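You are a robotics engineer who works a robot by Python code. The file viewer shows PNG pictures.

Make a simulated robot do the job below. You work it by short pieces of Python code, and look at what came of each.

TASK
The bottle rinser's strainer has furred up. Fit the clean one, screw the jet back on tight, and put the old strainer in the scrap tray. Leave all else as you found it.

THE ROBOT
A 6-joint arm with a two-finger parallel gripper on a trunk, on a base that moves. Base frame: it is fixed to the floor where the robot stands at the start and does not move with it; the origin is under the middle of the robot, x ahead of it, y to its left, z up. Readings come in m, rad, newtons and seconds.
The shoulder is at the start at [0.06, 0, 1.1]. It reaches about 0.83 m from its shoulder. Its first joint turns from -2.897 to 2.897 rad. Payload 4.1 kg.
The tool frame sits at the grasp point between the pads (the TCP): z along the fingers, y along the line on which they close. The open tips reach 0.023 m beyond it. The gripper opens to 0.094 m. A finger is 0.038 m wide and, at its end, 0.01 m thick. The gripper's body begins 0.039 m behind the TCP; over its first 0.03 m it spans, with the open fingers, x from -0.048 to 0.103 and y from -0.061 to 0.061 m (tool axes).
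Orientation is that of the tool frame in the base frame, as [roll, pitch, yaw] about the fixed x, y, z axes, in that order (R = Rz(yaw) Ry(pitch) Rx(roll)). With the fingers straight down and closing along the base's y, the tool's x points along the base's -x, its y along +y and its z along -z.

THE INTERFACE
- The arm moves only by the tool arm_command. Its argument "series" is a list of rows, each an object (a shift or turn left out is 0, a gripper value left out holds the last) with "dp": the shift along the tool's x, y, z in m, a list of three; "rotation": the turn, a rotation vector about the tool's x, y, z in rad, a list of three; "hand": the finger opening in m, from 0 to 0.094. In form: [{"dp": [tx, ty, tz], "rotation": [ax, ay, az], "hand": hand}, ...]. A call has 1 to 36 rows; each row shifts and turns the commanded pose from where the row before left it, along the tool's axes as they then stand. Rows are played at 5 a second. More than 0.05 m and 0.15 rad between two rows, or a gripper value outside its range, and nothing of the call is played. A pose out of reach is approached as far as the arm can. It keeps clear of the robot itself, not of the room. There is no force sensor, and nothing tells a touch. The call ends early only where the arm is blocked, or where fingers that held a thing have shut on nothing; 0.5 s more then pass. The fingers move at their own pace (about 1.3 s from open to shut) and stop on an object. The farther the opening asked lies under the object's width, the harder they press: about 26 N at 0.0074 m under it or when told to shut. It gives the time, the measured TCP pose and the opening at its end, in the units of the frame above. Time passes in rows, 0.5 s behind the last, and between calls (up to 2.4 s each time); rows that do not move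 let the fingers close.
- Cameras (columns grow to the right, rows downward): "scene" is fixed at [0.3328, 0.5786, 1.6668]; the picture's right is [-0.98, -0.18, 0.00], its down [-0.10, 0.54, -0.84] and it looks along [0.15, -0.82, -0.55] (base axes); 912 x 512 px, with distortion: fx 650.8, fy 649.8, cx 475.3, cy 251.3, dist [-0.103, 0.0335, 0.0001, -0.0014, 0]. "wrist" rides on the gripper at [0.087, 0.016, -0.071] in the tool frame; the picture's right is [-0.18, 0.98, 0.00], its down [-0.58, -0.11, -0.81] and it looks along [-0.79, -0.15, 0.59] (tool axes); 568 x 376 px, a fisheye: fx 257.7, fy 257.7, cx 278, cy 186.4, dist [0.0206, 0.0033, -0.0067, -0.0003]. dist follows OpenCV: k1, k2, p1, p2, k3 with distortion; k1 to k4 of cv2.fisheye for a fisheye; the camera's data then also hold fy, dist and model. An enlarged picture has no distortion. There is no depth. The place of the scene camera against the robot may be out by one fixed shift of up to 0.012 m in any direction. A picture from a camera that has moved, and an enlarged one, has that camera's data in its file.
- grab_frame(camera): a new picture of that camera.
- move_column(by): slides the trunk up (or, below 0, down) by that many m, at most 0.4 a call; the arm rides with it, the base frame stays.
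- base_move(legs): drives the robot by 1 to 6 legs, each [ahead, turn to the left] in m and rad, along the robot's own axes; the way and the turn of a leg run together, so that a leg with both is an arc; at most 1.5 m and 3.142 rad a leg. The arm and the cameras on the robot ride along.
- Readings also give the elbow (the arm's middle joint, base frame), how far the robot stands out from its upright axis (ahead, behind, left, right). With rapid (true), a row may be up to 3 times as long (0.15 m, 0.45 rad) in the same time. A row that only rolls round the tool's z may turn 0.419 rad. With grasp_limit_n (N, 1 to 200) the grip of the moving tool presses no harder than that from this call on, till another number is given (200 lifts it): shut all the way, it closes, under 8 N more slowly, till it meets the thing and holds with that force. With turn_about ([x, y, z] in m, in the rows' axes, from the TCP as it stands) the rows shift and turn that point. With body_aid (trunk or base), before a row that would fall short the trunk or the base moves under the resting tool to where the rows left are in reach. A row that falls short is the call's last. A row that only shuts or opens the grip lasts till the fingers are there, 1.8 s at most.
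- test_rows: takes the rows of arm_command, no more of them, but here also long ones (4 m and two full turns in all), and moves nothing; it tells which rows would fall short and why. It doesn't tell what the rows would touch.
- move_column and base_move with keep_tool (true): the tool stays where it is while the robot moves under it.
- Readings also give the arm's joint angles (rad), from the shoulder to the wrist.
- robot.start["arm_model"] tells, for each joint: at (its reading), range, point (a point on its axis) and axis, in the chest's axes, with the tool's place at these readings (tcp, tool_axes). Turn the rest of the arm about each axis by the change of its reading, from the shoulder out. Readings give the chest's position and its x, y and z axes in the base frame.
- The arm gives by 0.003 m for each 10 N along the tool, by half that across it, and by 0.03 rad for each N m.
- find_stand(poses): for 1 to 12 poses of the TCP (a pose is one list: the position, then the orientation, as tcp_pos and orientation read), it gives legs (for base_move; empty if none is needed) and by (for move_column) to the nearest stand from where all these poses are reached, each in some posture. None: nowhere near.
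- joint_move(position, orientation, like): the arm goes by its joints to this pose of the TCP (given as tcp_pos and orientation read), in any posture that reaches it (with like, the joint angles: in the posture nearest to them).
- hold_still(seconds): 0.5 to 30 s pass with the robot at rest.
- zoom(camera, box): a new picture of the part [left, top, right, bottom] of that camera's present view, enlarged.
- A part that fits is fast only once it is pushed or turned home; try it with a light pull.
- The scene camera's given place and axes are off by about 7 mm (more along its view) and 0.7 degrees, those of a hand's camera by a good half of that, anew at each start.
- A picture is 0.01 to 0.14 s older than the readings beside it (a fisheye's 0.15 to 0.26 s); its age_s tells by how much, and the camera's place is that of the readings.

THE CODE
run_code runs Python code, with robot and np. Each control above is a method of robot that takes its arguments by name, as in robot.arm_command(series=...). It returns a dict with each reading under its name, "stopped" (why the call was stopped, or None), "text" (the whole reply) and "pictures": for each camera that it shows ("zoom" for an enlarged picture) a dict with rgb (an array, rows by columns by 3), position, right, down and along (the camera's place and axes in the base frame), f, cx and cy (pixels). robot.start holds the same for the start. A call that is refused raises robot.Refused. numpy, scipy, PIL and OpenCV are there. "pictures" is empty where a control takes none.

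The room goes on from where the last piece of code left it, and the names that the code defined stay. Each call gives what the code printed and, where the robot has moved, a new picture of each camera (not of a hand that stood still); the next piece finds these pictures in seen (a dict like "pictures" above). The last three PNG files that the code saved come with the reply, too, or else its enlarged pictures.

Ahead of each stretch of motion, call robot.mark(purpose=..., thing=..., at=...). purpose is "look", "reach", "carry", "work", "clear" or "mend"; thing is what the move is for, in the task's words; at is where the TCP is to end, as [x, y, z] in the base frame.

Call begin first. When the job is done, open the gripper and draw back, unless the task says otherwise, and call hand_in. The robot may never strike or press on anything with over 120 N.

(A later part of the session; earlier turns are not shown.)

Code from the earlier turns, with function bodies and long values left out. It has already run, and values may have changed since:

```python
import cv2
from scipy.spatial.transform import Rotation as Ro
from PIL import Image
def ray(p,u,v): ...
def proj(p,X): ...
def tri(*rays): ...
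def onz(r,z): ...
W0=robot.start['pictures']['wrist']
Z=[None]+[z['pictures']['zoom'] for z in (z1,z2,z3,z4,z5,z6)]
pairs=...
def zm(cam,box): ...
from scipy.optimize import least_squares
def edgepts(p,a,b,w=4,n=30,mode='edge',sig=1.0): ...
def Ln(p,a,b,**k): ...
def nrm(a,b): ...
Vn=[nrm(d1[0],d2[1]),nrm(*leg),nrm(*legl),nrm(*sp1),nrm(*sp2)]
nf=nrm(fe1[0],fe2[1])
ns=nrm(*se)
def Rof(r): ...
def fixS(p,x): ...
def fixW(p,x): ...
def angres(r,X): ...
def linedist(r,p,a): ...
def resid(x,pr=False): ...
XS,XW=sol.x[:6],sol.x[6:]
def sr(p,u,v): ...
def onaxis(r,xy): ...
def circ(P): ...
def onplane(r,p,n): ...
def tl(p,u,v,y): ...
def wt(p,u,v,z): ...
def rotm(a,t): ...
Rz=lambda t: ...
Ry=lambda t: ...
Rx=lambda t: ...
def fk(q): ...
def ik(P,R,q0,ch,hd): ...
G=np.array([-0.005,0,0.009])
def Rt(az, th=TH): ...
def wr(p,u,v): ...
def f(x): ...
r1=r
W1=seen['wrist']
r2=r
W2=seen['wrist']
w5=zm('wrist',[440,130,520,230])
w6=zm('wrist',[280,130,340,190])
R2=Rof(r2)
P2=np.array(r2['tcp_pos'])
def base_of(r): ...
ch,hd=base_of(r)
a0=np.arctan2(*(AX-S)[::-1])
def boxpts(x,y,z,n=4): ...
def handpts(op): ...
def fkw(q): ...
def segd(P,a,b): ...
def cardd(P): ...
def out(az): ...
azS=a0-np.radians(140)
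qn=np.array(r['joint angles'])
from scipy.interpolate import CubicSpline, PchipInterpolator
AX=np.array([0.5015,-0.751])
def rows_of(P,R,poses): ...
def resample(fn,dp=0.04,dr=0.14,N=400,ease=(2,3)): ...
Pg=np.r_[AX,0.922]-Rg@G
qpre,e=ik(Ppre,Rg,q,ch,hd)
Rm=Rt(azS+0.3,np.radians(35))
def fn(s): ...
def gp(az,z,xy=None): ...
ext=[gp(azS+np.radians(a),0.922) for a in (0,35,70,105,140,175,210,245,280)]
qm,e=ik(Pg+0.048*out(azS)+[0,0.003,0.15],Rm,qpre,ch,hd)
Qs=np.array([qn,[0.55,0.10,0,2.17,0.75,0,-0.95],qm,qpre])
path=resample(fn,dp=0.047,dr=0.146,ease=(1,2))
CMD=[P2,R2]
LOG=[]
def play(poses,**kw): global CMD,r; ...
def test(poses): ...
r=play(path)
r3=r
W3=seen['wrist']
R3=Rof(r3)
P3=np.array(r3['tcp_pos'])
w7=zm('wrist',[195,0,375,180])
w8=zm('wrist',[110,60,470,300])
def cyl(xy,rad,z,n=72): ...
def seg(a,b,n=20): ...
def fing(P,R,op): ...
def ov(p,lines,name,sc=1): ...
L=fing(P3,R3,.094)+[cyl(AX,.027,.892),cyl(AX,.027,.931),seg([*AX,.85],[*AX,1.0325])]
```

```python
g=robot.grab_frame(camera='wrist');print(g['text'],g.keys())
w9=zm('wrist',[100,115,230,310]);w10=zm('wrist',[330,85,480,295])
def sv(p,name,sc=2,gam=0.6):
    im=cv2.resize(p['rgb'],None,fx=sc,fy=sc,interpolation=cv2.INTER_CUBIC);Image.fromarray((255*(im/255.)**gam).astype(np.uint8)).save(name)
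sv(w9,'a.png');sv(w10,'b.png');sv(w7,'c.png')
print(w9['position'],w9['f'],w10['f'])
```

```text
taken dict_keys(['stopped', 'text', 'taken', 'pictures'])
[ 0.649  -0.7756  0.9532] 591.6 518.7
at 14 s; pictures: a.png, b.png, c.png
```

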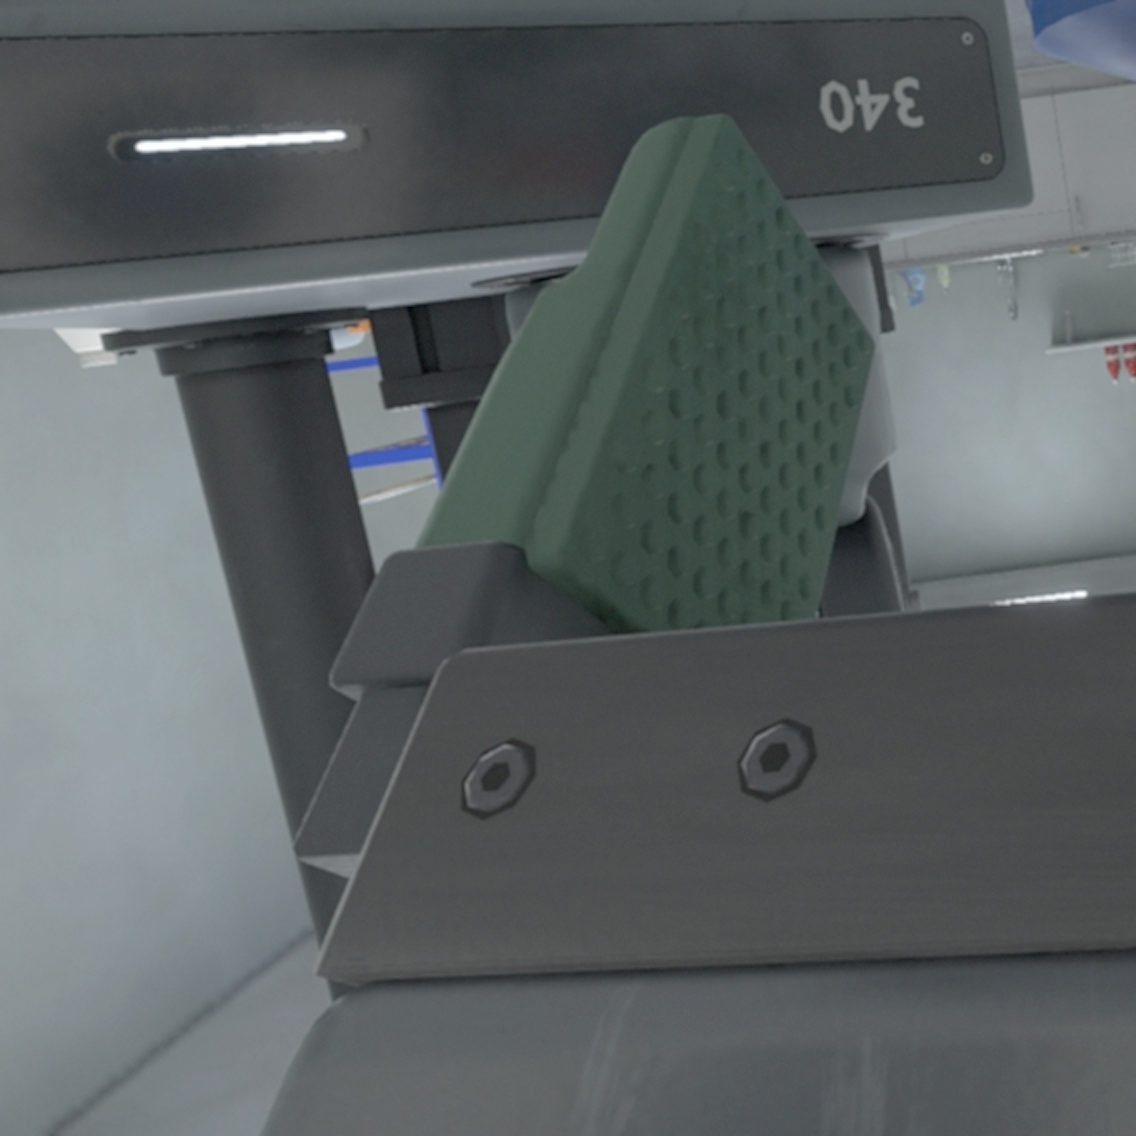

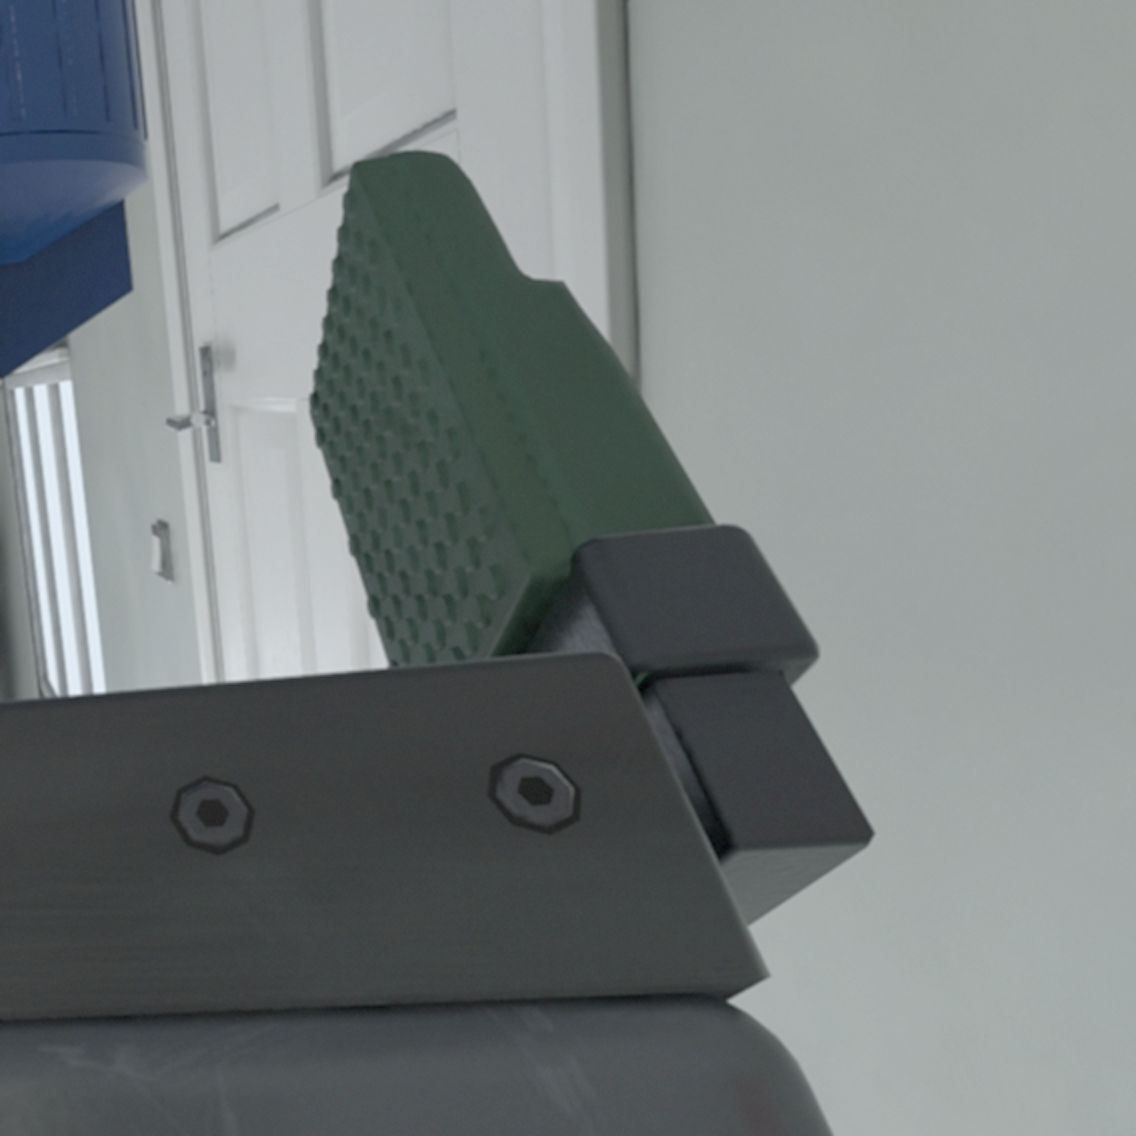

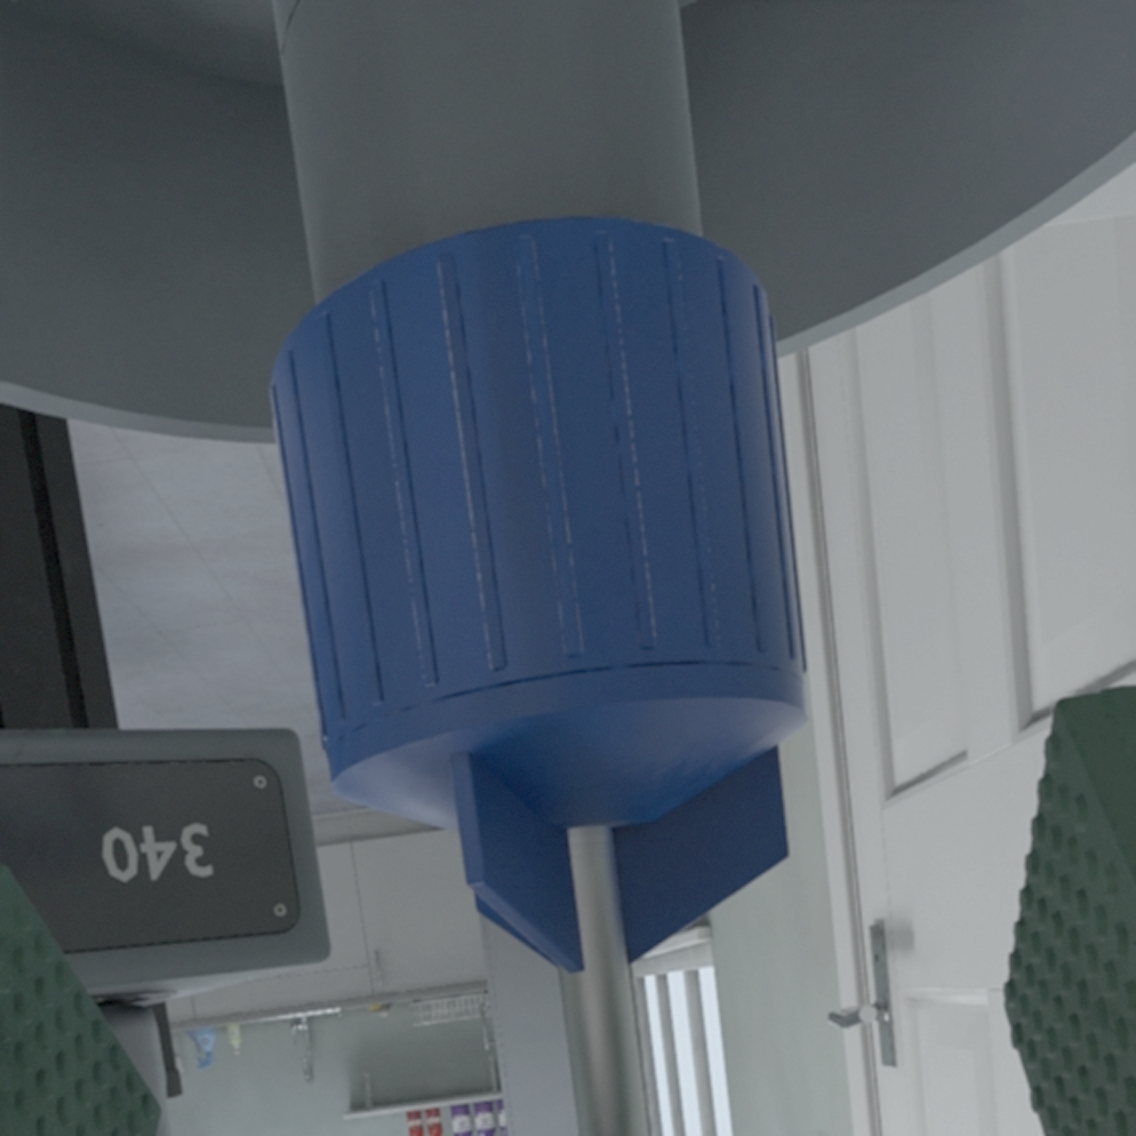

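```python
def cray(p,u,v):
    C=np.array([p['right'],p['down'],p['along']]).T;d=np.linalg.solve(C,ray(p,u,v)[1]);return d/np.linalg.norm(d)
def camC(p): return Ro.from_matrix(np.array([p['right'],p['down'],p['along']]).T).as_matrix()
obs=((robot.start,W0),(r1,W1),(r2,W2),(r3,W3))
Cn=Ro.from_matrix([Rof(a).T@camC(b) for a,b in obs]).mean().as_matrix();tn=np.array([0.0872,0.0162,-0.0714])
print(Cn)
h=lambda p,u,v:cray(p,(u+.5)/2-.5,(v+.5)/2-.5)
sym=[((496,777),(535,791),[.026,.04,-.047]),((775,758),(211,812),[.026,.025,-.047]),((317,972),(769,975),[.026,.047,-.06]),((447,652),(619,650),[.026,.047,-.039]),((293,850),(874,834),[.02,.06,-.05]),
((728,113),(354,163),[.019,.047,.023]),((876,346),(312,402),[-.019,.047,.023]),((560,565),(533,575),[.019,.047,-.023])]
sd=[(h(w9,*a),h(w10,*b)) for a,b,c in sym]
def selfres(t,C,X):
    o=[]
    for (dl,dr),x in zip(sd,X):
        o+=list(angres((t,C@dl),x*[1,-1,1])/0.002)+list(angres((t,C@dr),x)/0.002)
    s=0.0001
    o+=[(X[0,0]-X[1,0])/s,(X[0,2]-X[1,2])/s,(X[2,0]-X[3,0])/s,(X[2,1]-X[3,1])/s,(X[0,0]-X[2,0]-.0003)/.0005,
        (X[5,0]+X[6,0])/.0003,(X[5,0]-X[7,0])/s,(X[5,1]-X[6,1])/s,(X[5,1]-X[7,1])/s,(X[5,2]-X[6,2])/.0003,(X[5,1]-.0472)/.0003,(X[5,2]-.023)/.0005,(X[5,0]-.019)/.0005,(X[3,2]+.039)/.0007]
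    return o
def f(x):
    return np.r_[x[:3]/.003,x[3:6]/.006,selfres(tn+x[:3],Ro.from_rotvec(x[3:6]).as_matrix()@Cn,x[6:].reshape(-1,3))]
s2=least_squares(f,np.r_[np.zeros(6),np.array([c for a,b,c in sym]).ravel()],x_scale=1e-3)
print(s2.x[:6],np.sqrt(np.diag(np.linalg.inv(s2.jac.T@s2.jac)))[:6]);print(s2.x[6:].reshape(-1,3));print(s2.fun.round(1))
print('as XW',Cn.T@s2.x[:3],Cn.T@s2.x[3:6],XW)
```

```text
[[-0.1841 -0.5818 -0.7922]
 [ 0.9829 -0.1098 -0.1477]
 [-0.0011 -0.8059  0.5921]]
[-0.0005 -0.0012  0.0007  0.0012  0.0017  0.0018] [0.0007 0.0004 0.0007 0.0015 0.0045 0.0028]
[[ 0.0266  0.0389 -0.0474]
 [ 0.0266  0.0213 -0.0473]
 [ 0.026   0.0465 -0.0574]
 [ 0.0261  0.0465 -0.0387]
 [ 0.0197  0.0585 -0.0486]
 [ 0.0183  0.0474  0.0228]
 [-0.0182  0.0474  0.0229]
 [ 0.0183  0.0474 -0.0282]]
[-0.2 -0.4  0.2  0.2  0.3  0.3 -0.1 -0.1 -0.3 -0.   0.2 -0.2 -0.1  0.1
 -0.1 -0.1 -0.3 -0.1 -0.2  0.3  0.4 -0.1 -0.3  0.   0.6 -0.5  0.1  0.4
  0.4  0.3  0.1 -0.1 -0.   0.   0.1 -0.   0.5 -0.6 -0.   0.2  1.3 -0.3
 -0.9  2.1  0.4 -0.1 -2.5  0.7 -0.1 -0.3 -0.6 -0.   0.2 -0.1 -0.1 -0.1
 -0.  -0.1  0.6  0.4 -0.2 -0.2 -0.1 -0.2  0.6 -0.3 -1.4  0.4]
as XW [-0.0011 -0.0002  0.001 ] [ 0.0015 -0.0023 -0.0001] [ 0.0007 -0.0019 -0.0009  0.0061  0.0008  0.0025]
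at 14 s; pictures: none, as the robot has not moved
```

```python
def fkr(rr):
    p,R,_,_=fk(np.array(rr['joint angles']));Rc=Ro.from_matrix(np.array(rr['chest axes']).T).as_matrix();return Rc@p+rr['chest position'],Rc@R
def campose(W):
    R=camC(W)@Cn.T;return W['position']-R@tn,R
for a,b in obs:
    p,R=fkr(a);pc,Rc=campose(b)
    print('read-fk',(a['tcp_pos']-p)*1000,Ro.from_matrix(Rof(a)@R.T).as_rotvec()*1000,'cam-fk',(pc-p)*1000,Ro.from_matrix(Rc@R.T).as_rotvec()*1000, 'tool',R.T@(pc-p)*1000)
print(CMD[0],fkr(r3)[0])
```

```text
read-fk [ 0.047  -0.1877 -0.3902] [-0.8304  0.8621  1.5931] cam-fk [ 0.0457 -0.1073  0.7122] [-0.6215 -1.2402  1.2362] tool [-0.0456 -0.1071 -0.7123]
read-fk [-1.0198 -1.8734 -0.8474] [-0.0357  2.916   1.2078] cam-fk [-0.1364 -1.1179 -0.2062] [ 0.0212  1.9212 -0.4057] tool [-1.058  -0.3856  0.2068]
read-fk [ 0.5206 -0.7344 -0.066 ] [-0.3383 -0.9051 -0.2597] cam-fk [ 1.8656  0.0393 -0.0956] [-0.0563  0.7285  0.0536] tool [-1.3495  1.2888  0.096 ]
read-fk [-0.2395 -1.9781  0.5961] [-1.4876 -2.4592 -1.5969] cam-fk [0.9217 0.649  0.5984] [-0.1649 -3.4193 -0.6326] tool [ 0.1915 -0.7052 -1.0464]
[ 0.5393 -0.7536  0.9648] [ 0.5372 -0.7527  0.9638]
at 14 s; pictures: none, as the robot has not moved
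```

```python
def best(rr,W):
    L=[fkr(rr),campose(W),(np.array(rr['tcp_pos']),Rof(rr))]
    return np.mean([l[0] for l in L],0),Ro.from_matrix([l[1] for l in L]).mean().as_matrix()
Z.append(zm('scene',[470,190,530,245])) #16
sv(Z[16],'a.png');print({a:b for a,b in Z[16].items() if a!='rgb'})
```

```text
{'position': array([0.3328, 0.5786, 1.6668]), 'right': array([-0.9843, -0.1765,  0.    ]), 'down': array([-0.097 ,  0.5412, -0.8353]), 'along': array([ 0.1474, -0.8222, -0.5498]), 'f': 6052.1, 'cx': 225.8, 'cy': 572.4, 'age_s': 0.113}
at 14 s; pictures: a.png
```

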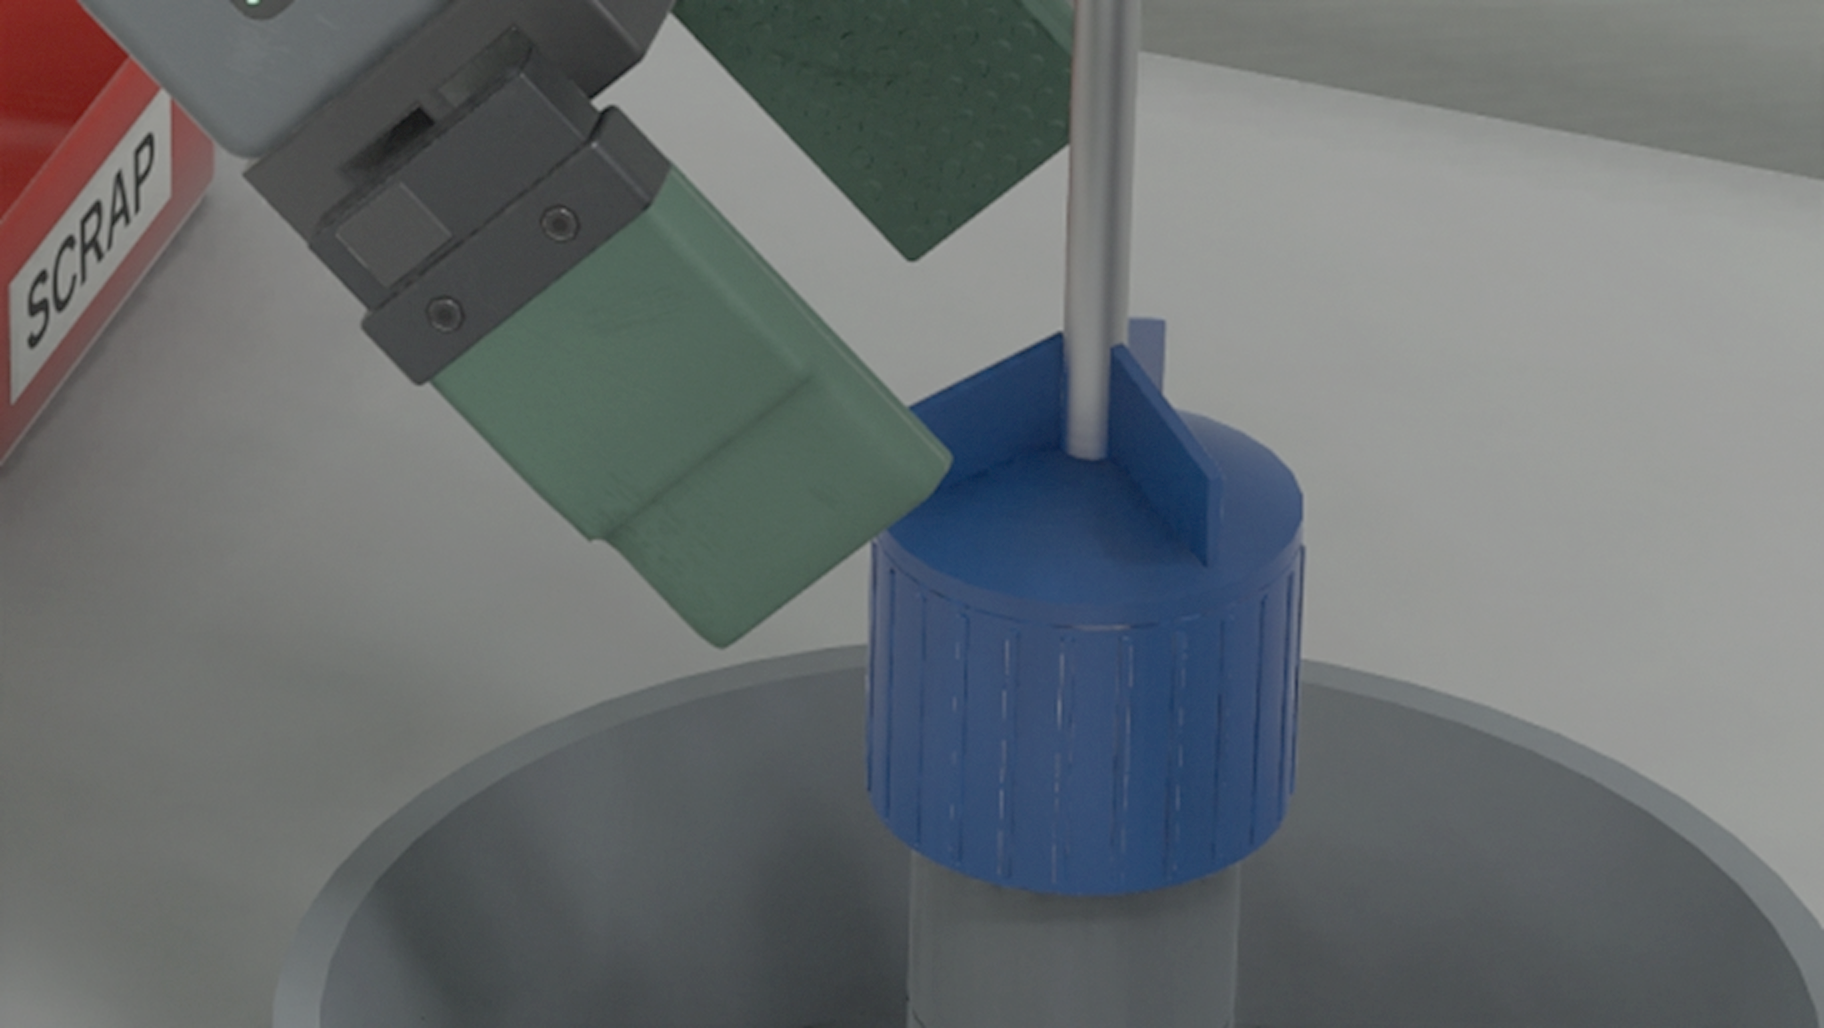

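```python
H2=lambda u,v:((u+.5)/2-.5,(v+.5)/2-.5)
POSES=[best(a,b) for a,b in obs]
tW0=tn+s2.x[:3];CW0=Ro.from_rotvec(s2.x[3:6]).as_matrix()@Cn;LW=np.linalg.cholesky(np.linalg.inv(np.linalg.inv(s2.jac.T@s2.jac)[:6,:6])).T
handobs=[(0,Z[12],(494,316),('fs',1,1)),(0,Z[12],(411,308),('fs',-1,1)),
(1,Z[13],(299,313),('fs',1,1)),(1,Z[13],(267,287),('fs',-1,1)),(1,Z[13],(413,287),[.0266,.0389,-.0474]),(1,Z[13],(467,287),[.0266,.0213,-.0474]),(1,Z[13],(527,426),[-.0183,-.0474,.0229]),
(2,Z[14],(304,306),('fs',1,1)),(2,Z[14],(254,289),('fs',-1,1)),(2,Z[14],(393,265),[.0266,.0389,-.0474]),(2,Z[14],(520,217),[.0266,-.0389,-.0474]),(2,Z[14],(376,358),[-.0183,-.0474,.0229]),
(3,Z[16],H2(446,315),('fs',1,-1)),(3,Z[16],H2(561,223),('fs',-1,-1)),(3,Z[16],H2(912,263),[.0183,.0474,.0229]),(3,Z[16],H2(244,173),[.026,-.0465,-.0574])]
ptobs={n:[('s',a[0],a[1:]),(0,b[0],b[1:])] for n,a,b in pairs if n!='leg'}
ptobs['corner'].append((2,w6,(206,347)))
ptobs['tip']=[('s',Z[5],(460,42)),(2,w5,(324,464))]
ptobs['finA']=[('s',Z[5],(396,239)),(3,w7,H2(475,882)),(2,w5,(242,318))]
ptobs['finB']=[('s',Z[16],H2(1217,476)),(3,w7,H2(478,908)),(2,w5,(233,284))]
ptobs['finC']=[('s',Z[16],H2(1160,320)),(3,w7,H2(787,854)),(2,w5,(154,329))]
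def circres(rr,xy,rad,z):
    P=cyl(xy,rad,z,361)-rr[0];P/=np.linalg.norm(P,axis=1)[:,None]
    i=np.argmax(P[:-1]@rr[1]);n=np.cross(P[(i-1)%360],P[i+1]);return rr[1]@n/np.linalg.norm(n)
def silres(rr,xy,rad):
    o,d=rr;v=xy-o[:2];return (abs(v[0]*d[1]-v[1]*d[0])/np.hypot(*d[:2])-rad)
cobs=[('s',Z[16],H2(*p),0) for p in [(910,848),(1000,883),(1085,894),(1170,887),(1243,859)]]+[(3,w7,H2(*p),0) for p in [(316,307),(400,255),(500,225),(590,216),(700,237)]]+\
 [(3,w7,H2(*p),1) for p in [(420,740),(530,713),(680,697),(770,702)]]+[('s',Z[16],H2(*p),1) for p in [(1090,604),(1240,432),(960,581)]]
sobs=[('s',Z[16],H2(868,660),0),('s',Z[16],H2(1301,660),0),(3,w7,H2(297,570),0),(3,w7,H2(789,500),0),(3,w7,H2(295,160),1),(3,w7,H2(691,130),1),('s',Z[16],H2(908,950),1),('s',Z[16],H2(1238,950),1)]
names=list(ptobs)
def unpack(x):
    xs=x[:6];tW=tW0+x[6:9];CW=Ro.from_rotvec(x[9:12]).as_matrix()@CW0
    ps=[(P+x[12+6*i:15+6*i],Ro.from_rotvec(x[15+6*i:18+6*i]).as_matrix()@R) for i,(P,R) in enumerate(POSES)]
    k=12+6*len(POSES);return xs,tW,CW,ps,x[k:k+3],x[k+3:k+9],x[k+9:].reshape(-1,3)
def BA(x):
    xs,tW,CW,ps,fs,cap,X=unpack(x)
    def rr(k,p,uv):
        if k=='s':return ray(fixS(p,xs),*uv)
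        P,R=ps[k];return P+R@tW,R@CW@cray(p,*uv)
    o=list(xs[:3]/.008)+list(xs[3:]/.012)+list(LW@x[6:12])
    for i in range(len(POSES)): o+=list(x[12+6*i:15+6*i]/.0006)+list(x[15+6*i:18+6*i]/.0013)
    R=Ro.from_rotvec(xs[3:]).as_matrix();o+=[(R@Vn[0])[2]/0.0005,(R@Vn[1])[2]/0.001]
    a=np.cross(R@nf,[0,0,1]);b=np.cross(R@ns,[0,0,1]);o+=[a@b/np.linalg.norm(a)/np.linalg.norm(b)/0.001]
    for k,p,uv,f_ in handobs:
        T=fs*[f_[1],f_[2],1] if f_[0]=='fs' else np.array(f_)
        o+=list(angres(rr('s',p,uv),ps[k][0]+ps[k][1]@T)/.0004)
    for n,Xp in zip(names,X):
        for k,p,uv in ptobs[n]: o+=list(angres(rr(k,p,uv),Xp)/(.0006 if k=='s' else .0025))
    for k,p,uv,j in cobs:o.append(circres(rr(k,p,uv),cap[:2],cap[2],cap[3+j])/(.0003 if k=='s' else .003))
    for k,p,uv,j in sobs:o.append(silres(rr(k,p,uv),cap[:2],cap[5] if j else cap[2]+.0003)/.0003)
    return np.array(o)
X0=[tri(sr(v[0][1],*v[0][2]),ray(v[1][1],*v[1][2]))[0] for v in ptobs.values()]
x0=np.r_[XS,np.zeros(6+24),.01,.06,-.03,.501,-.757,.027,.885,.925,.021,np.ravel(X0)]
s3=least_squares(BA,x0,x_scale=1e-3,max_nfev=20)
xs,tW,CW,ps,fs,cap,X=unpack(s3.x)
print(xs,s3.x[6:12],s3.x[12:36].reshape(4,6),fs,cap,dict(zip(names,X)),sep='\n');print(s3.fun.round(1))
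print(np.sqrt(np.diag(np.linalg.inv(s3.jac.T@s3.jac)))[39:45])
```

```text
[ 0.0014 -0.0114 -0.0018 -0.0228  0.      0.0102]
[-0.0002 -0.0001 -0.0013 -0.0006  0.0093 -0.0022]
[[-0.0001  0.0001 -0.0002 -0.0001  0.0003 -0.0001]
 [ 0.0007 -0.0003  0.0001  0.0004  0.0001 -0.0003]
 [-0.0006  0.0002  0.0004  0.0004  0.0003  0.0005]
 [ 0.      0.     -0.0003  0.0003 -0.0001 -0.0001]]
[ 0.01    0.062  -0.0321]
[ 0.5006 -0.7548  0.0269  0.8862  0.9277  0.021 ]
{'corner': array([ 0.2716, -1.0727,  0.7993]), 'holder bottom far': array([ 0.4903, -0.3524,  0.8006]), 'holder top far': array([ 0.4897, -0.3533,  0.8387]), '1.0 line far': array([ 0.5223, -0.2637,  0.8575]), '1.0 line near': array([ 0.5279, -0.2372,  0.8586]), '2.0 line far': array([ 0.5222, -0.2639,  0.9119]), '2.0 line near': array([ 0.528 , -0.237 ,  0.9119]), 'tip': array([ 0.5009, -0.754 ,  1.0297]), 'finA': array([ 0.5235, -0.7474,  0.9417]), 'finB': array([ 0.4833, -0.7385,  0.9414]), 'finC': array([ 0.4957, -0.778 ,  0.9414])}
[ 0.2 -1.4 -0.2 -1.9  0.   0.9  0.6  0.3 -0.9  0.2  2.1 -0.8 -0.2  0.2
 -0.3 -0.1  0.2 -0.1  1.1 -0.5  0.2  0.3  0.1 -0.3 -1.   0.3  0.6  0.3
  0.3  0.4  0.   0.1 -0.5  0.2 -0.1 -0.1 -0.   0.5  0.3 -0.2  0.   0.
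 -0.   0.  -0.  -0.1  0.1 -0.  -0.  -0.   0.   0.9 -0.1 -0.7  0.4  0.2
 -1.  -0.9  0.1  0.7  0.5 -0.2  0.2  0.3 -0.2  0.3 -0.2  0.3 -0.7  0.5
 -0.2  0.3 -0.5 -0.2  0.7 -0.5 -0.1  0.  -0.3  0.  -0.1 -0.7 -0.5  0.8
  0.7  0.2 -0.2  0.2 -0.   0.  -0.3  0.1 -0.3 -0.  -0.1  0.1 -0.2 -0.1
  0.1  0.1  0.4  0.2 -0.2 -0.1  0.1  0.1  0.4  0.2 -0.2 -0.1  0.1  0.1
  0.4  0.2  0.1  0.1 -0.1 -0.1 -0.3 -0.2  0.1  0.1 -0.  -0.  -0.2 -0.2
  0.1  0.  -0.  -0.  -0.2 -0.1  0.2  0.  -0.  -0.  -0.2 -0.1  0.6  0.1
  0.   0.   0.1  0.1 -0.1 -0.3 -0.2  0.4 -0.2  0.4  0.   0.3  0.5  0.7
  0.6  1.3  0.1 -0.1  0.2 -0.   0.2 -0.  -0.   0.7 -0.2  0.4 -0.2  0.
  0.3  0.  -0.3 -0.1  0.   0.2 -0.3 -0.1  0.4  0.  -0.6 -0.2 -0.4  0.2
  0.4  0.6 -0.4 -0.3 -0.5 -0.2  0.5  0.1]
[0.0006 0.0006 0.0002 0.0006 0.0005 0.0002]
at 14 s; pictures: none, as the robot has not moved
```

```python
XS=xs.copy();TWc,CWc=tW.copy(),CW.copy();AX=np.array([0.5006,-0.7546]);ZT=0.800
def wcam(p,pose):
    q=dict(p);P,R=pose;q['position']=P+R@TWc;q['right'],q['down'],q['along']=(R@CWc).T;return q
CMD=[ps[3][0].copy(),ps[3][1].copy()]
def lin(A,B,hand=None,**k):
    rv=Ro.from_matrix(A[1].T@B[1]).as_rotvec()
    L=resample(lambda s:(A[0]+(B[0]-A[0])*s,A[1]@Ro.from_rotvec(rv*s).as_matrix()),N=20,**k)
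    return [(p,R,hand) for p,R in L]
ZG=0.9165
r=play(lin(CMD,gp(azS,ZG),hand=0.072,dp=0.016,ease=(1,2)))
def look(box=[465,170,555,250],wbox=[130,30,450,300],extra=[],cap=True,dz=0):
    global zs,zw,POSE
    zs=zm('scene',box);zw=zm('wrist',wbox);POSE=best(r,zw)
    L=fing(*POSE,r['opening'])+list(extra)
    if cap:L+=[cyl(AX,.027,.8862+dz),cyl(AX,.027,.9277+dz),seg([*AX,.85],[*AX,1.0297+dz])]
    ov(fixS(zs,XS),L,'a.png');ov(wcam(zw,POSE),L,'b.png')
    print('best-cmd mm',(POSE[0]-CMD[0])*1000,Ro.from_matrix(POSE[1]@CMD[1].T).as_rotvec())
look()
```

```text
t: 15.3
tcp_pos: [0.5112, -0.7542, 0.92]
orientation: [3.135, 0.787, -0.071]
opening: 0.072
joint angles: [-0.143, 0.883, 0.0, 1.522, 2.768, -1.456, -0.347]
elbow: [0.4284, -0.6219, 1.2697]
joints allow a turn about the tool's z of: [3.316, -2.618]
trunk travel left (down, up): [-0.53, 0.06]
robot x, y, heading: [0.1637, -0.432, -0.745]
stands out: [0.635, 0.258, 0.268, 0.268]
chest position: [0.1656, -0.4299, 1.0996]
chest axes: [[0.7369, -0.676, 0.0], [0.676, 0.7369, -0.0001], [0.0001, 0.0001, 1.0]]
stopped None err mm [0.7231 1.0684 0.6716] rot [-0.0045  0.0019  0.0012]
best-cmd mm [1.3227 1.1618 0.4431] [-0.0044  0.0024  0.0013]
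at 15 s; pictures: scene, wrist, a.png, b.png
```

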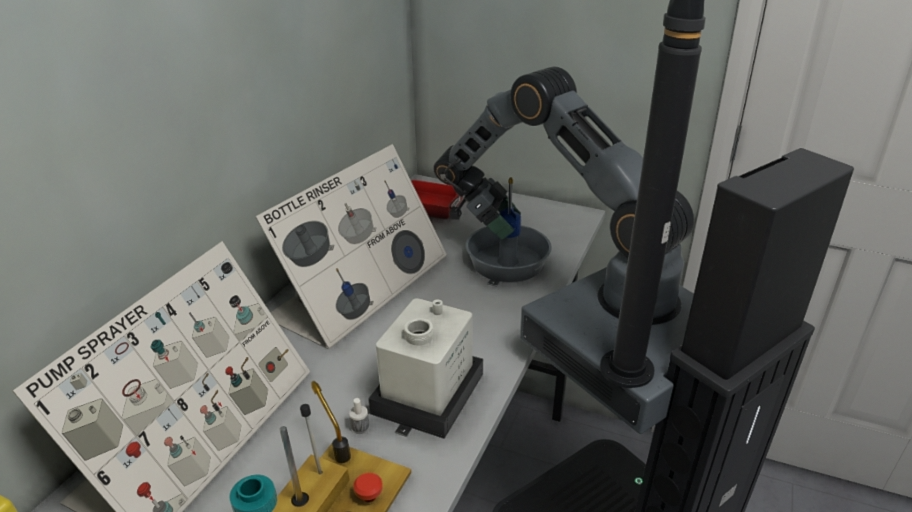

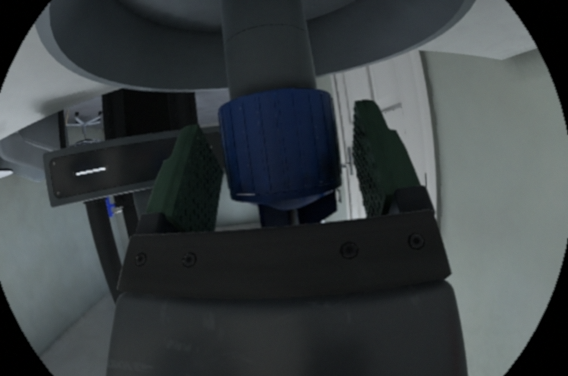

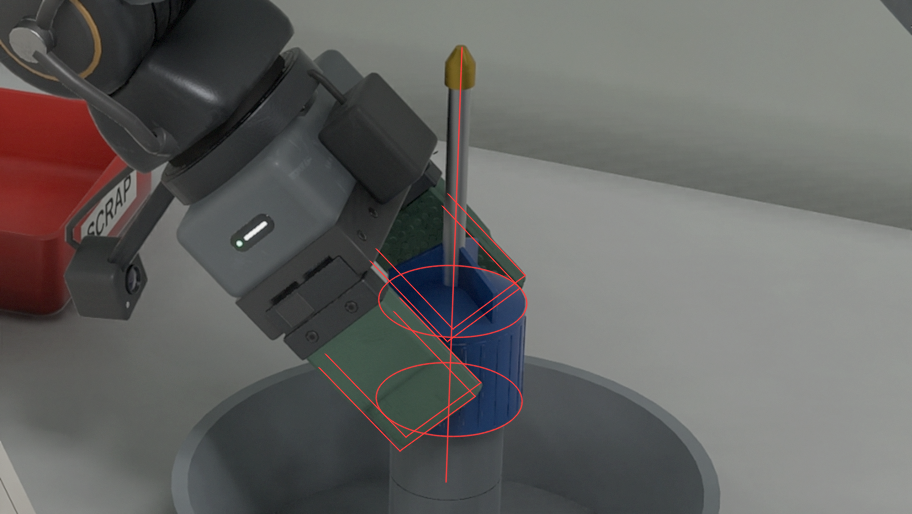

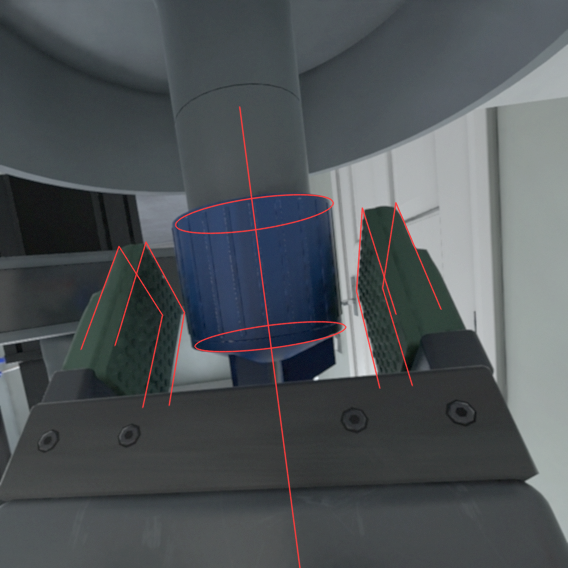

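```python
def sync(f=0.7):
    global CMD
    CMD=[CMD[0]+f*(POSE[0]-CMD[0]),Ro.from_rotvec(f*Ro.from_matrix(POSE[1]@CMD[1].T).as_rotvec()).as_matrix()@CMD[1]]
sync(0.7)
def arc(aA,aB,zA,zB,hand=None,dr=0.148,ease=(2,2),xy=None):
    return [(p,R,hand) for p,R in resample(lambda s:gp(aA+(aB-aA)*s,zA+(zB-zA)*s,xy),dr=dr,ease=ease,N=60)]
r=play([(*gp(azS,ZG),0.0)])
robot.mark(purpose='work',thing='jet',at=gp(a0,ZG)[0].tolist())
r=play(arc(azS,azS+np.radians(120),ZG,ZG+0.0013,ease=(3,1)))
look()
```

```text
t: 16.6
tcp_pos: [0.5108, -0.7569, 0.9186]
orientation: [-3.133, 0.784, -0.066]
opening: 0.0529
joint angles: [-0.134, 0.885, 0.0, 1.52, 2.775, -1.454, -0.358]
elbow: [0.4276, -0.6223, 1.27]
joints allow a turn about the tool's z of: [3.316, -2.618]
trunk travel left (down, up): [-0.53, 0.06]
robot x, y, heading: [0.1637, -0.432, -0.745]
stands out: [0.635, 0.258, 0.268, 0.268]
chest position: [0.1657, -0.4297, 1.0996]
chest axes: [[0.7371, -0.6758, 0.0], [0.6758, 0.7371, -0.0004], [0.0002, 0.0003, 1.0]]
stopped None err mm [ 0.3231 -1.6316 -0.7284] rot [ 0.006  -0.0018 -0.0045]
t: 20.5
tcp_pos: [0.4979, -0.7467, 0.9203]
orientation: [-3.139, 0.781, 2.037]
opening: 0.0529
joint angles: [-0.129, 0.454, 0.0, 2.447, 0.663, -0.579, -0.215]
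elbow: [0.3483, -0.5694, 1.3656]
joints allow a turn about the tool's z of: [3.142, -2.793]
trunk travel left (down, up): [-0.53, 0.06]
robot x, y, heading: [0.1637, -0.432, -0.745]
stands out: [0.5, 0.258, 0.268, 0.268]
chest position: [0.1662, -0.4301, 1.0994]
chest axes: [[0.7368, -0.6761, -0.0006], [0.6761, 0.7368, 0.0002], [0.0002, -0.0006, 1.0]]
stopped None err mm [ 1.6596 -0.9878 -0.3284] rot [0.0031 0.0036 0.0083]
best-cmd mm [ 2.4123 -1.031  -0.3885] [0.0025 0.0047 0.0061]
at 20 s; pictures: scene, wrist, a.png, b.png
```

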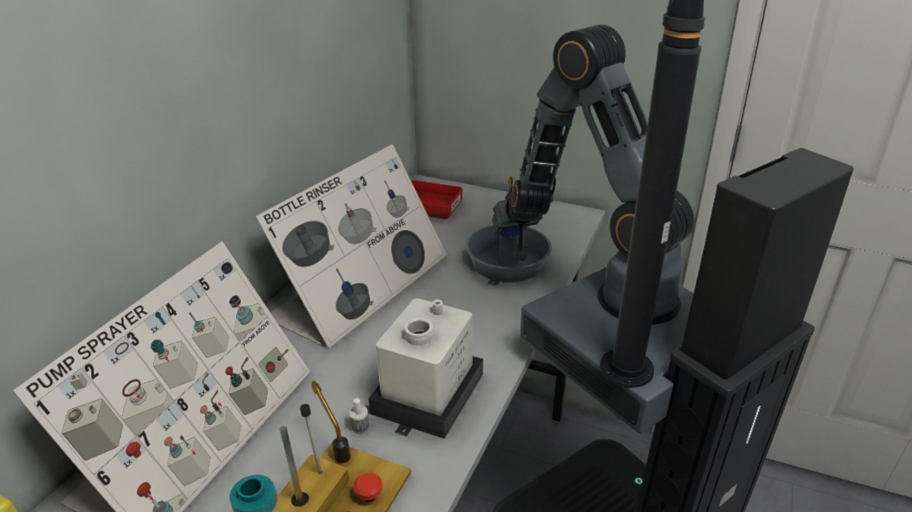

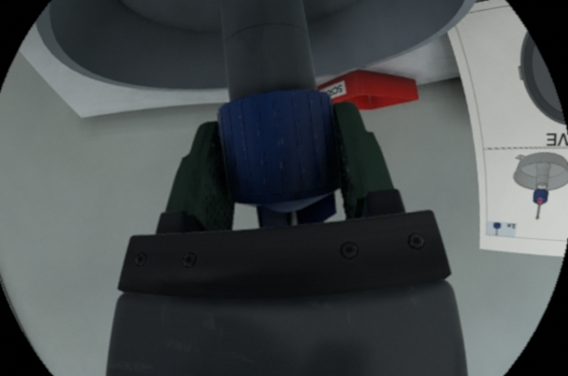

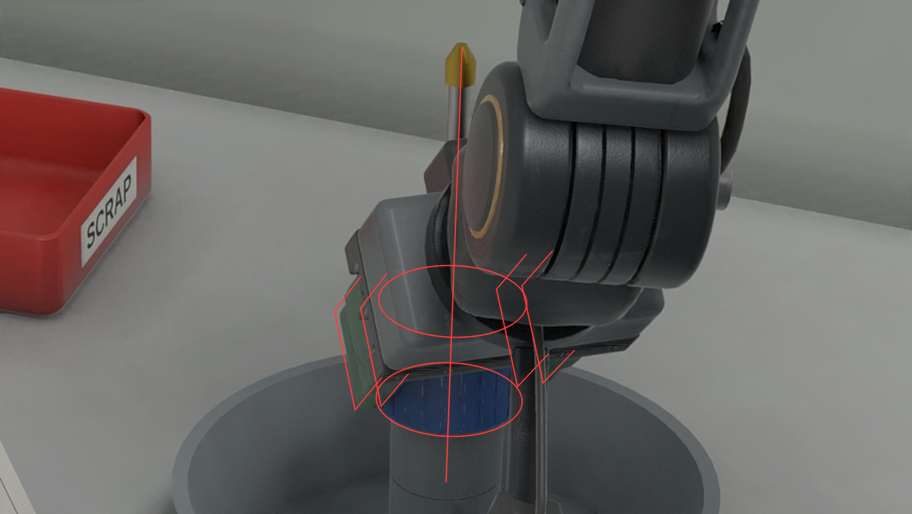

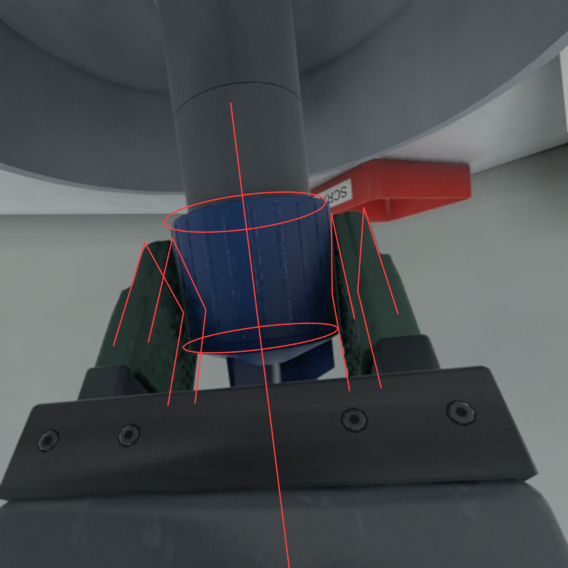

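```python
def tipz(p):
    im=p['rgb'].astype(float);w=np.clip((im[...,0]-im[...,2])/(im.sum(2)+10)-0.12,0,0.15)
    u0,v0=proj(fixS(p,XS),[*AX,1.026])[0];m=np.zeros(w.shape);k=p['f']*0.02/1.45
    m[max(0,int(v0-k)):int(v0+k),int(u0-k*.4):int(u0+k*.35)]=1;w*=m
    if w.sum()==0:return None
    vv,uu=np.indices(w.shape);u,v=(w*uu).sum()/w.sum(),(w*vv).sum()/w.sum()
    return onaxis(sr(p,u,v),AX),w.sum()/p['f']**2*1e6
TB=[495,170,527,196]
print(tipz(Z[5]),tipz(Z[15]),tipz(zs))
azE=a0+np.radians(140)
pth=arc(azS+np.radians(120),azE,ZG+0.0013,ZG+0.0027,ease=(1,2));print(len(pth),test(pth))
r=play(pth);look();print(tipz(zs))
```

```text
(array([ 0.5009, -0.7546,  1.021 ]), np.float64(9.195060211264629)) (array([ 0.5008, -0.7546,  1.021 ]), np.float64(9.159019508766553)) (array([ 0.5008, -0.7546,  1.0219]), np.float64(9.299898625731613))
21 every row is in reach
t: 24.9
tcp_pos: [0.503, -0.7649, 0.9221]
orientation: [3.14, 0.787, -1.471]
opening: 0.0529
joint angles: [0.199, 0.88, 0.0, 1.52, -2.773, -1.463, 0.351]
elbow: [0.366, -0.6848, 1.2714]
joints allow a turn about the tool's z of: [2.618, -3.316]
trunk travel left (down, up): [-0.53, 0.06]
robot x, y, heading: [0.1637, -0.432, -0.745]
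stands out: [0.631, 0.258, 0.268, 0.268]
chest position: [0.1657, -0.4297, 1.0991]
chest axes: [[0.7369, -0.6761, -0.0004], [0.6761, 0.7369, -0.0005], [0.0007, 0.0001, 1.0]]
stopped None err mm [ 1.3431 -0.4571  0.0716] rot [ 0.0015  0.0013 -0.006 ]
best-cmd mm [1.2484 0.2416 0.2967] [ 0.002   0.0011 -0.0069]
(array([ 0.5009, -0.7546,  1.0235]), np.float64(9.51574080559275))
at 25 s; pictures: scene, wrist, a.png, b.png
```

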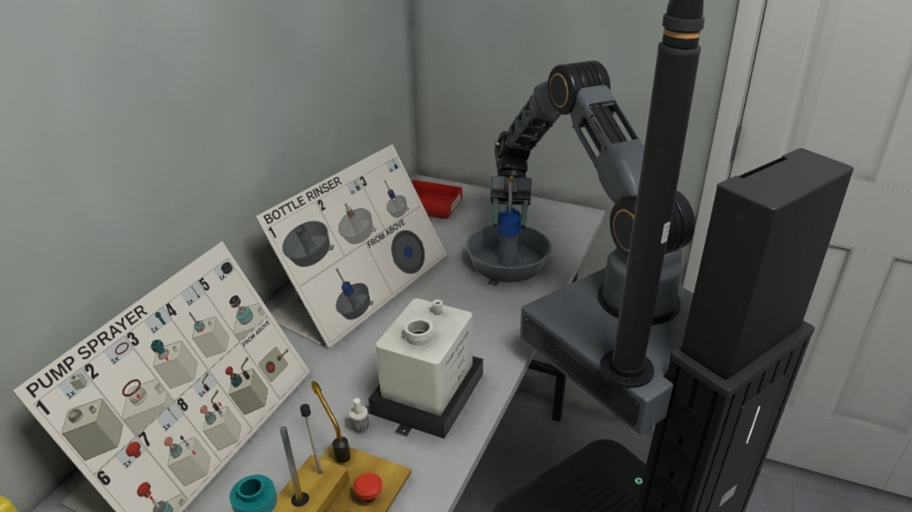

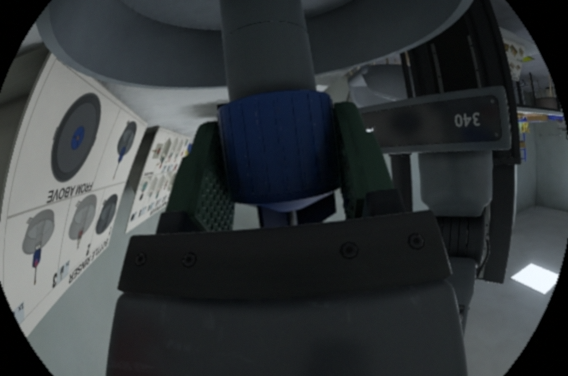

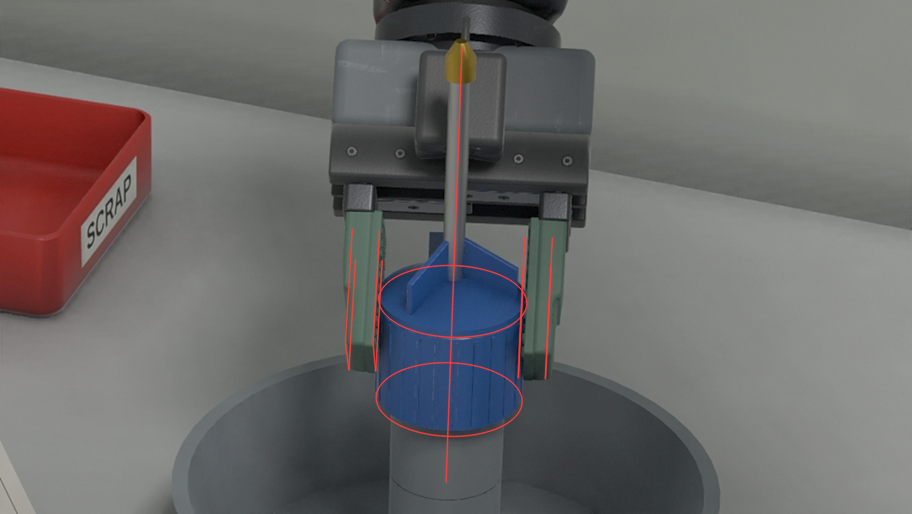

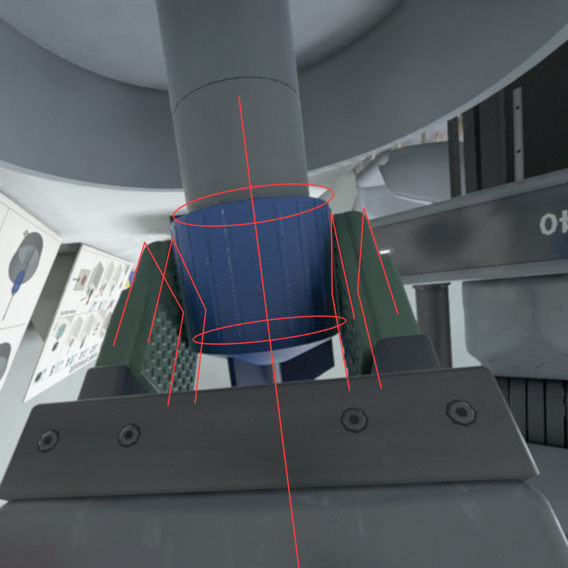

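```python
zw_hold=zw
r=play([gp(azE,ZG+0.0027+0.003)]);zs=zm('scene',[465,170,555,250]);print(tipz(zs))
```

```text
t: 25.3
tcp_pos: [0.503, -0.7649, 0.9221]
orientation: [3.14, 0.787, -1.471]
opening: 0.0529
joint angles: [0.199, 0.878, 0.0, 1.524, -2.773, -1.461, 0.349]
elbow: [0.3642, -0.6842, 1.271]
joints allow a turn about the tool's z of: [2.618, -3.316]
trunk travel left (down, up): [-0.53, 0.06]
robot x, y, heading: [0.1637, -0.432, -0.745]
stands out: [0.631, 0.258, 0.268, 0.268]
chest position: [0.1661, -0.43, 1.099]
chest axes: [[0.7368, -0.6761, -0.0009], [0.6761, 0.7368, -0.0005], [0.001, -0.0002, 1.0]]
stopped None err mm [ 1.3431 -0.4571 -2.9284] rot [ 0.0015  0.0013 -0.006 ]
(array([ 0.5009, -0.7546,  1.0235]), np.float64(9.509457034429483))
at 25 s; pictures: scene, wrist, 054_zoom.png
```

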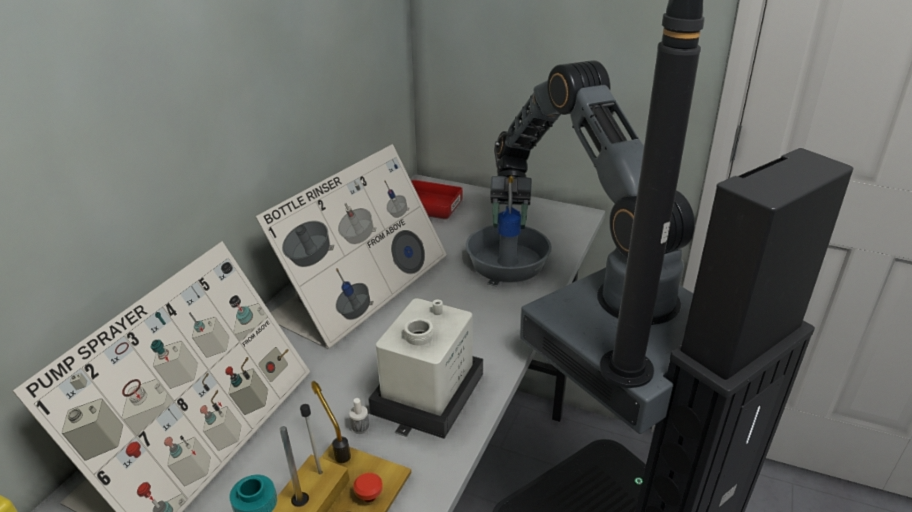

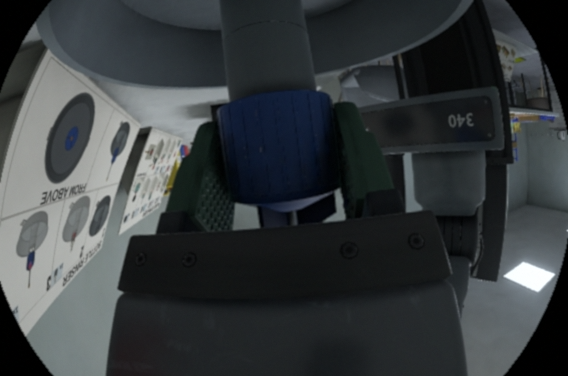

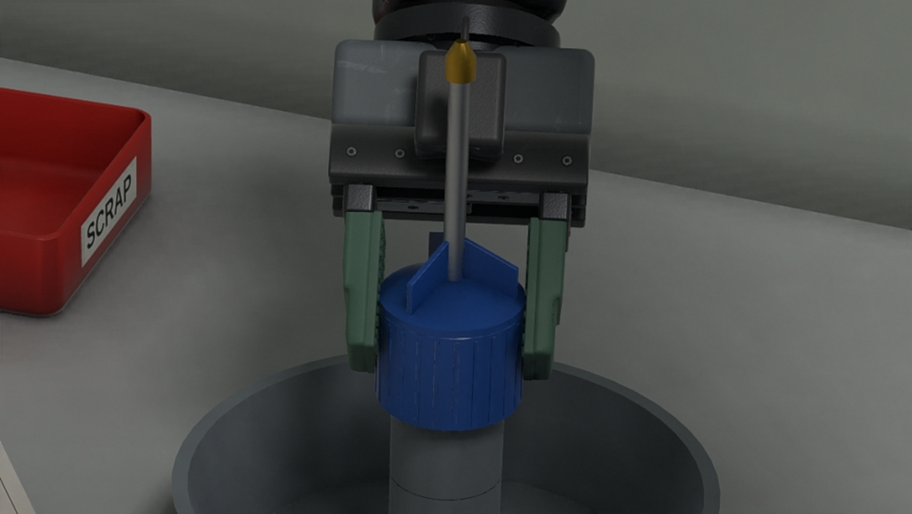

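```python
Z1=ZG+0.0024
robot.mark(purpose='reach',thing='jet',at=gp(azS,Z1)[0].tolist())
r=play([(*CMD,0.07)])
pth=arc(azE,azS,Z1+.002,Z1,ease=(2,2));print(len(pth))
r=play(pth);look(dz=0.0024);print(tipz(zs))
```

```text
t: 26.1
tcp_pos: [0.5003, -0.7649, 0.9236]
orientation: [3.14, 0.787, -1.472]
opening: 0.0698
joint angles: [0.201, 0.873, 0.0, 1.527, -2.777, -1.464, 0.349]
elbow: [0.3611, -0.6837, 1.2741]
joints allow a turn about the tool's z of: [2.618, -3.316]
trunk travel left (down, up): [-0.53, 0.06]
robot x, y, heading: [0.1636, -0.4319, -0.746]
stands out: [0.63, 0.258, 0.268, 0.268]
chest position: [0.1653, -0.4298, 1.0992]
chest axes: [[0.7364, -0.6765, -0.0003], [0.6765, 0.7364, -0.0001], [0.0003, -0.0001, 1.0]]
stopped None err mm [-1.3569 -0.4571 -1.4284] rot [ 0.0015  0.0013 -0.007 ]
36
t: 33.7
tcp_pos: [0.5101, -0.7556, 0.9209]
orientation: [-3.133, 0.786, -0.058]
opening: 0.0698
joint angles: [-0.138, 0.878, 0.0, 1.527, 2.772, -1.454, -0.36]
elbow: [0.4234, -0.6218, 1.2712]
joints allow a turn about the tool's z of: [3.316, -2.618]
trunk travel left (down, up): [-0.53, 0.06]
robot x, y, heading: [0.1637, -0.432, -0.745]
stands out: [0.634, 0.258, 0.268, 0.268]
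chest position: [0.1652, -0.4298, 1.0991]
chest axes: [[0.7369, -0.676, -0.0001], [0.676, 0.7369, -0.0001], [0.0002, 0.0, 1.0]]
stopped None err mm [-0.3769 -0.3316 -0.8284] rot [0.0061 0.0002 0.0035]
best-cmd mm [-0.3177  0.2919 -0.7972] [ 0.0067 -0.0003  0.0026]
(array([ 0.5009, -0.7546,  1.0232]), np.float64(9.22908302794993))
at 34 s; pictures: scene, wrist, a.png, b.png
```

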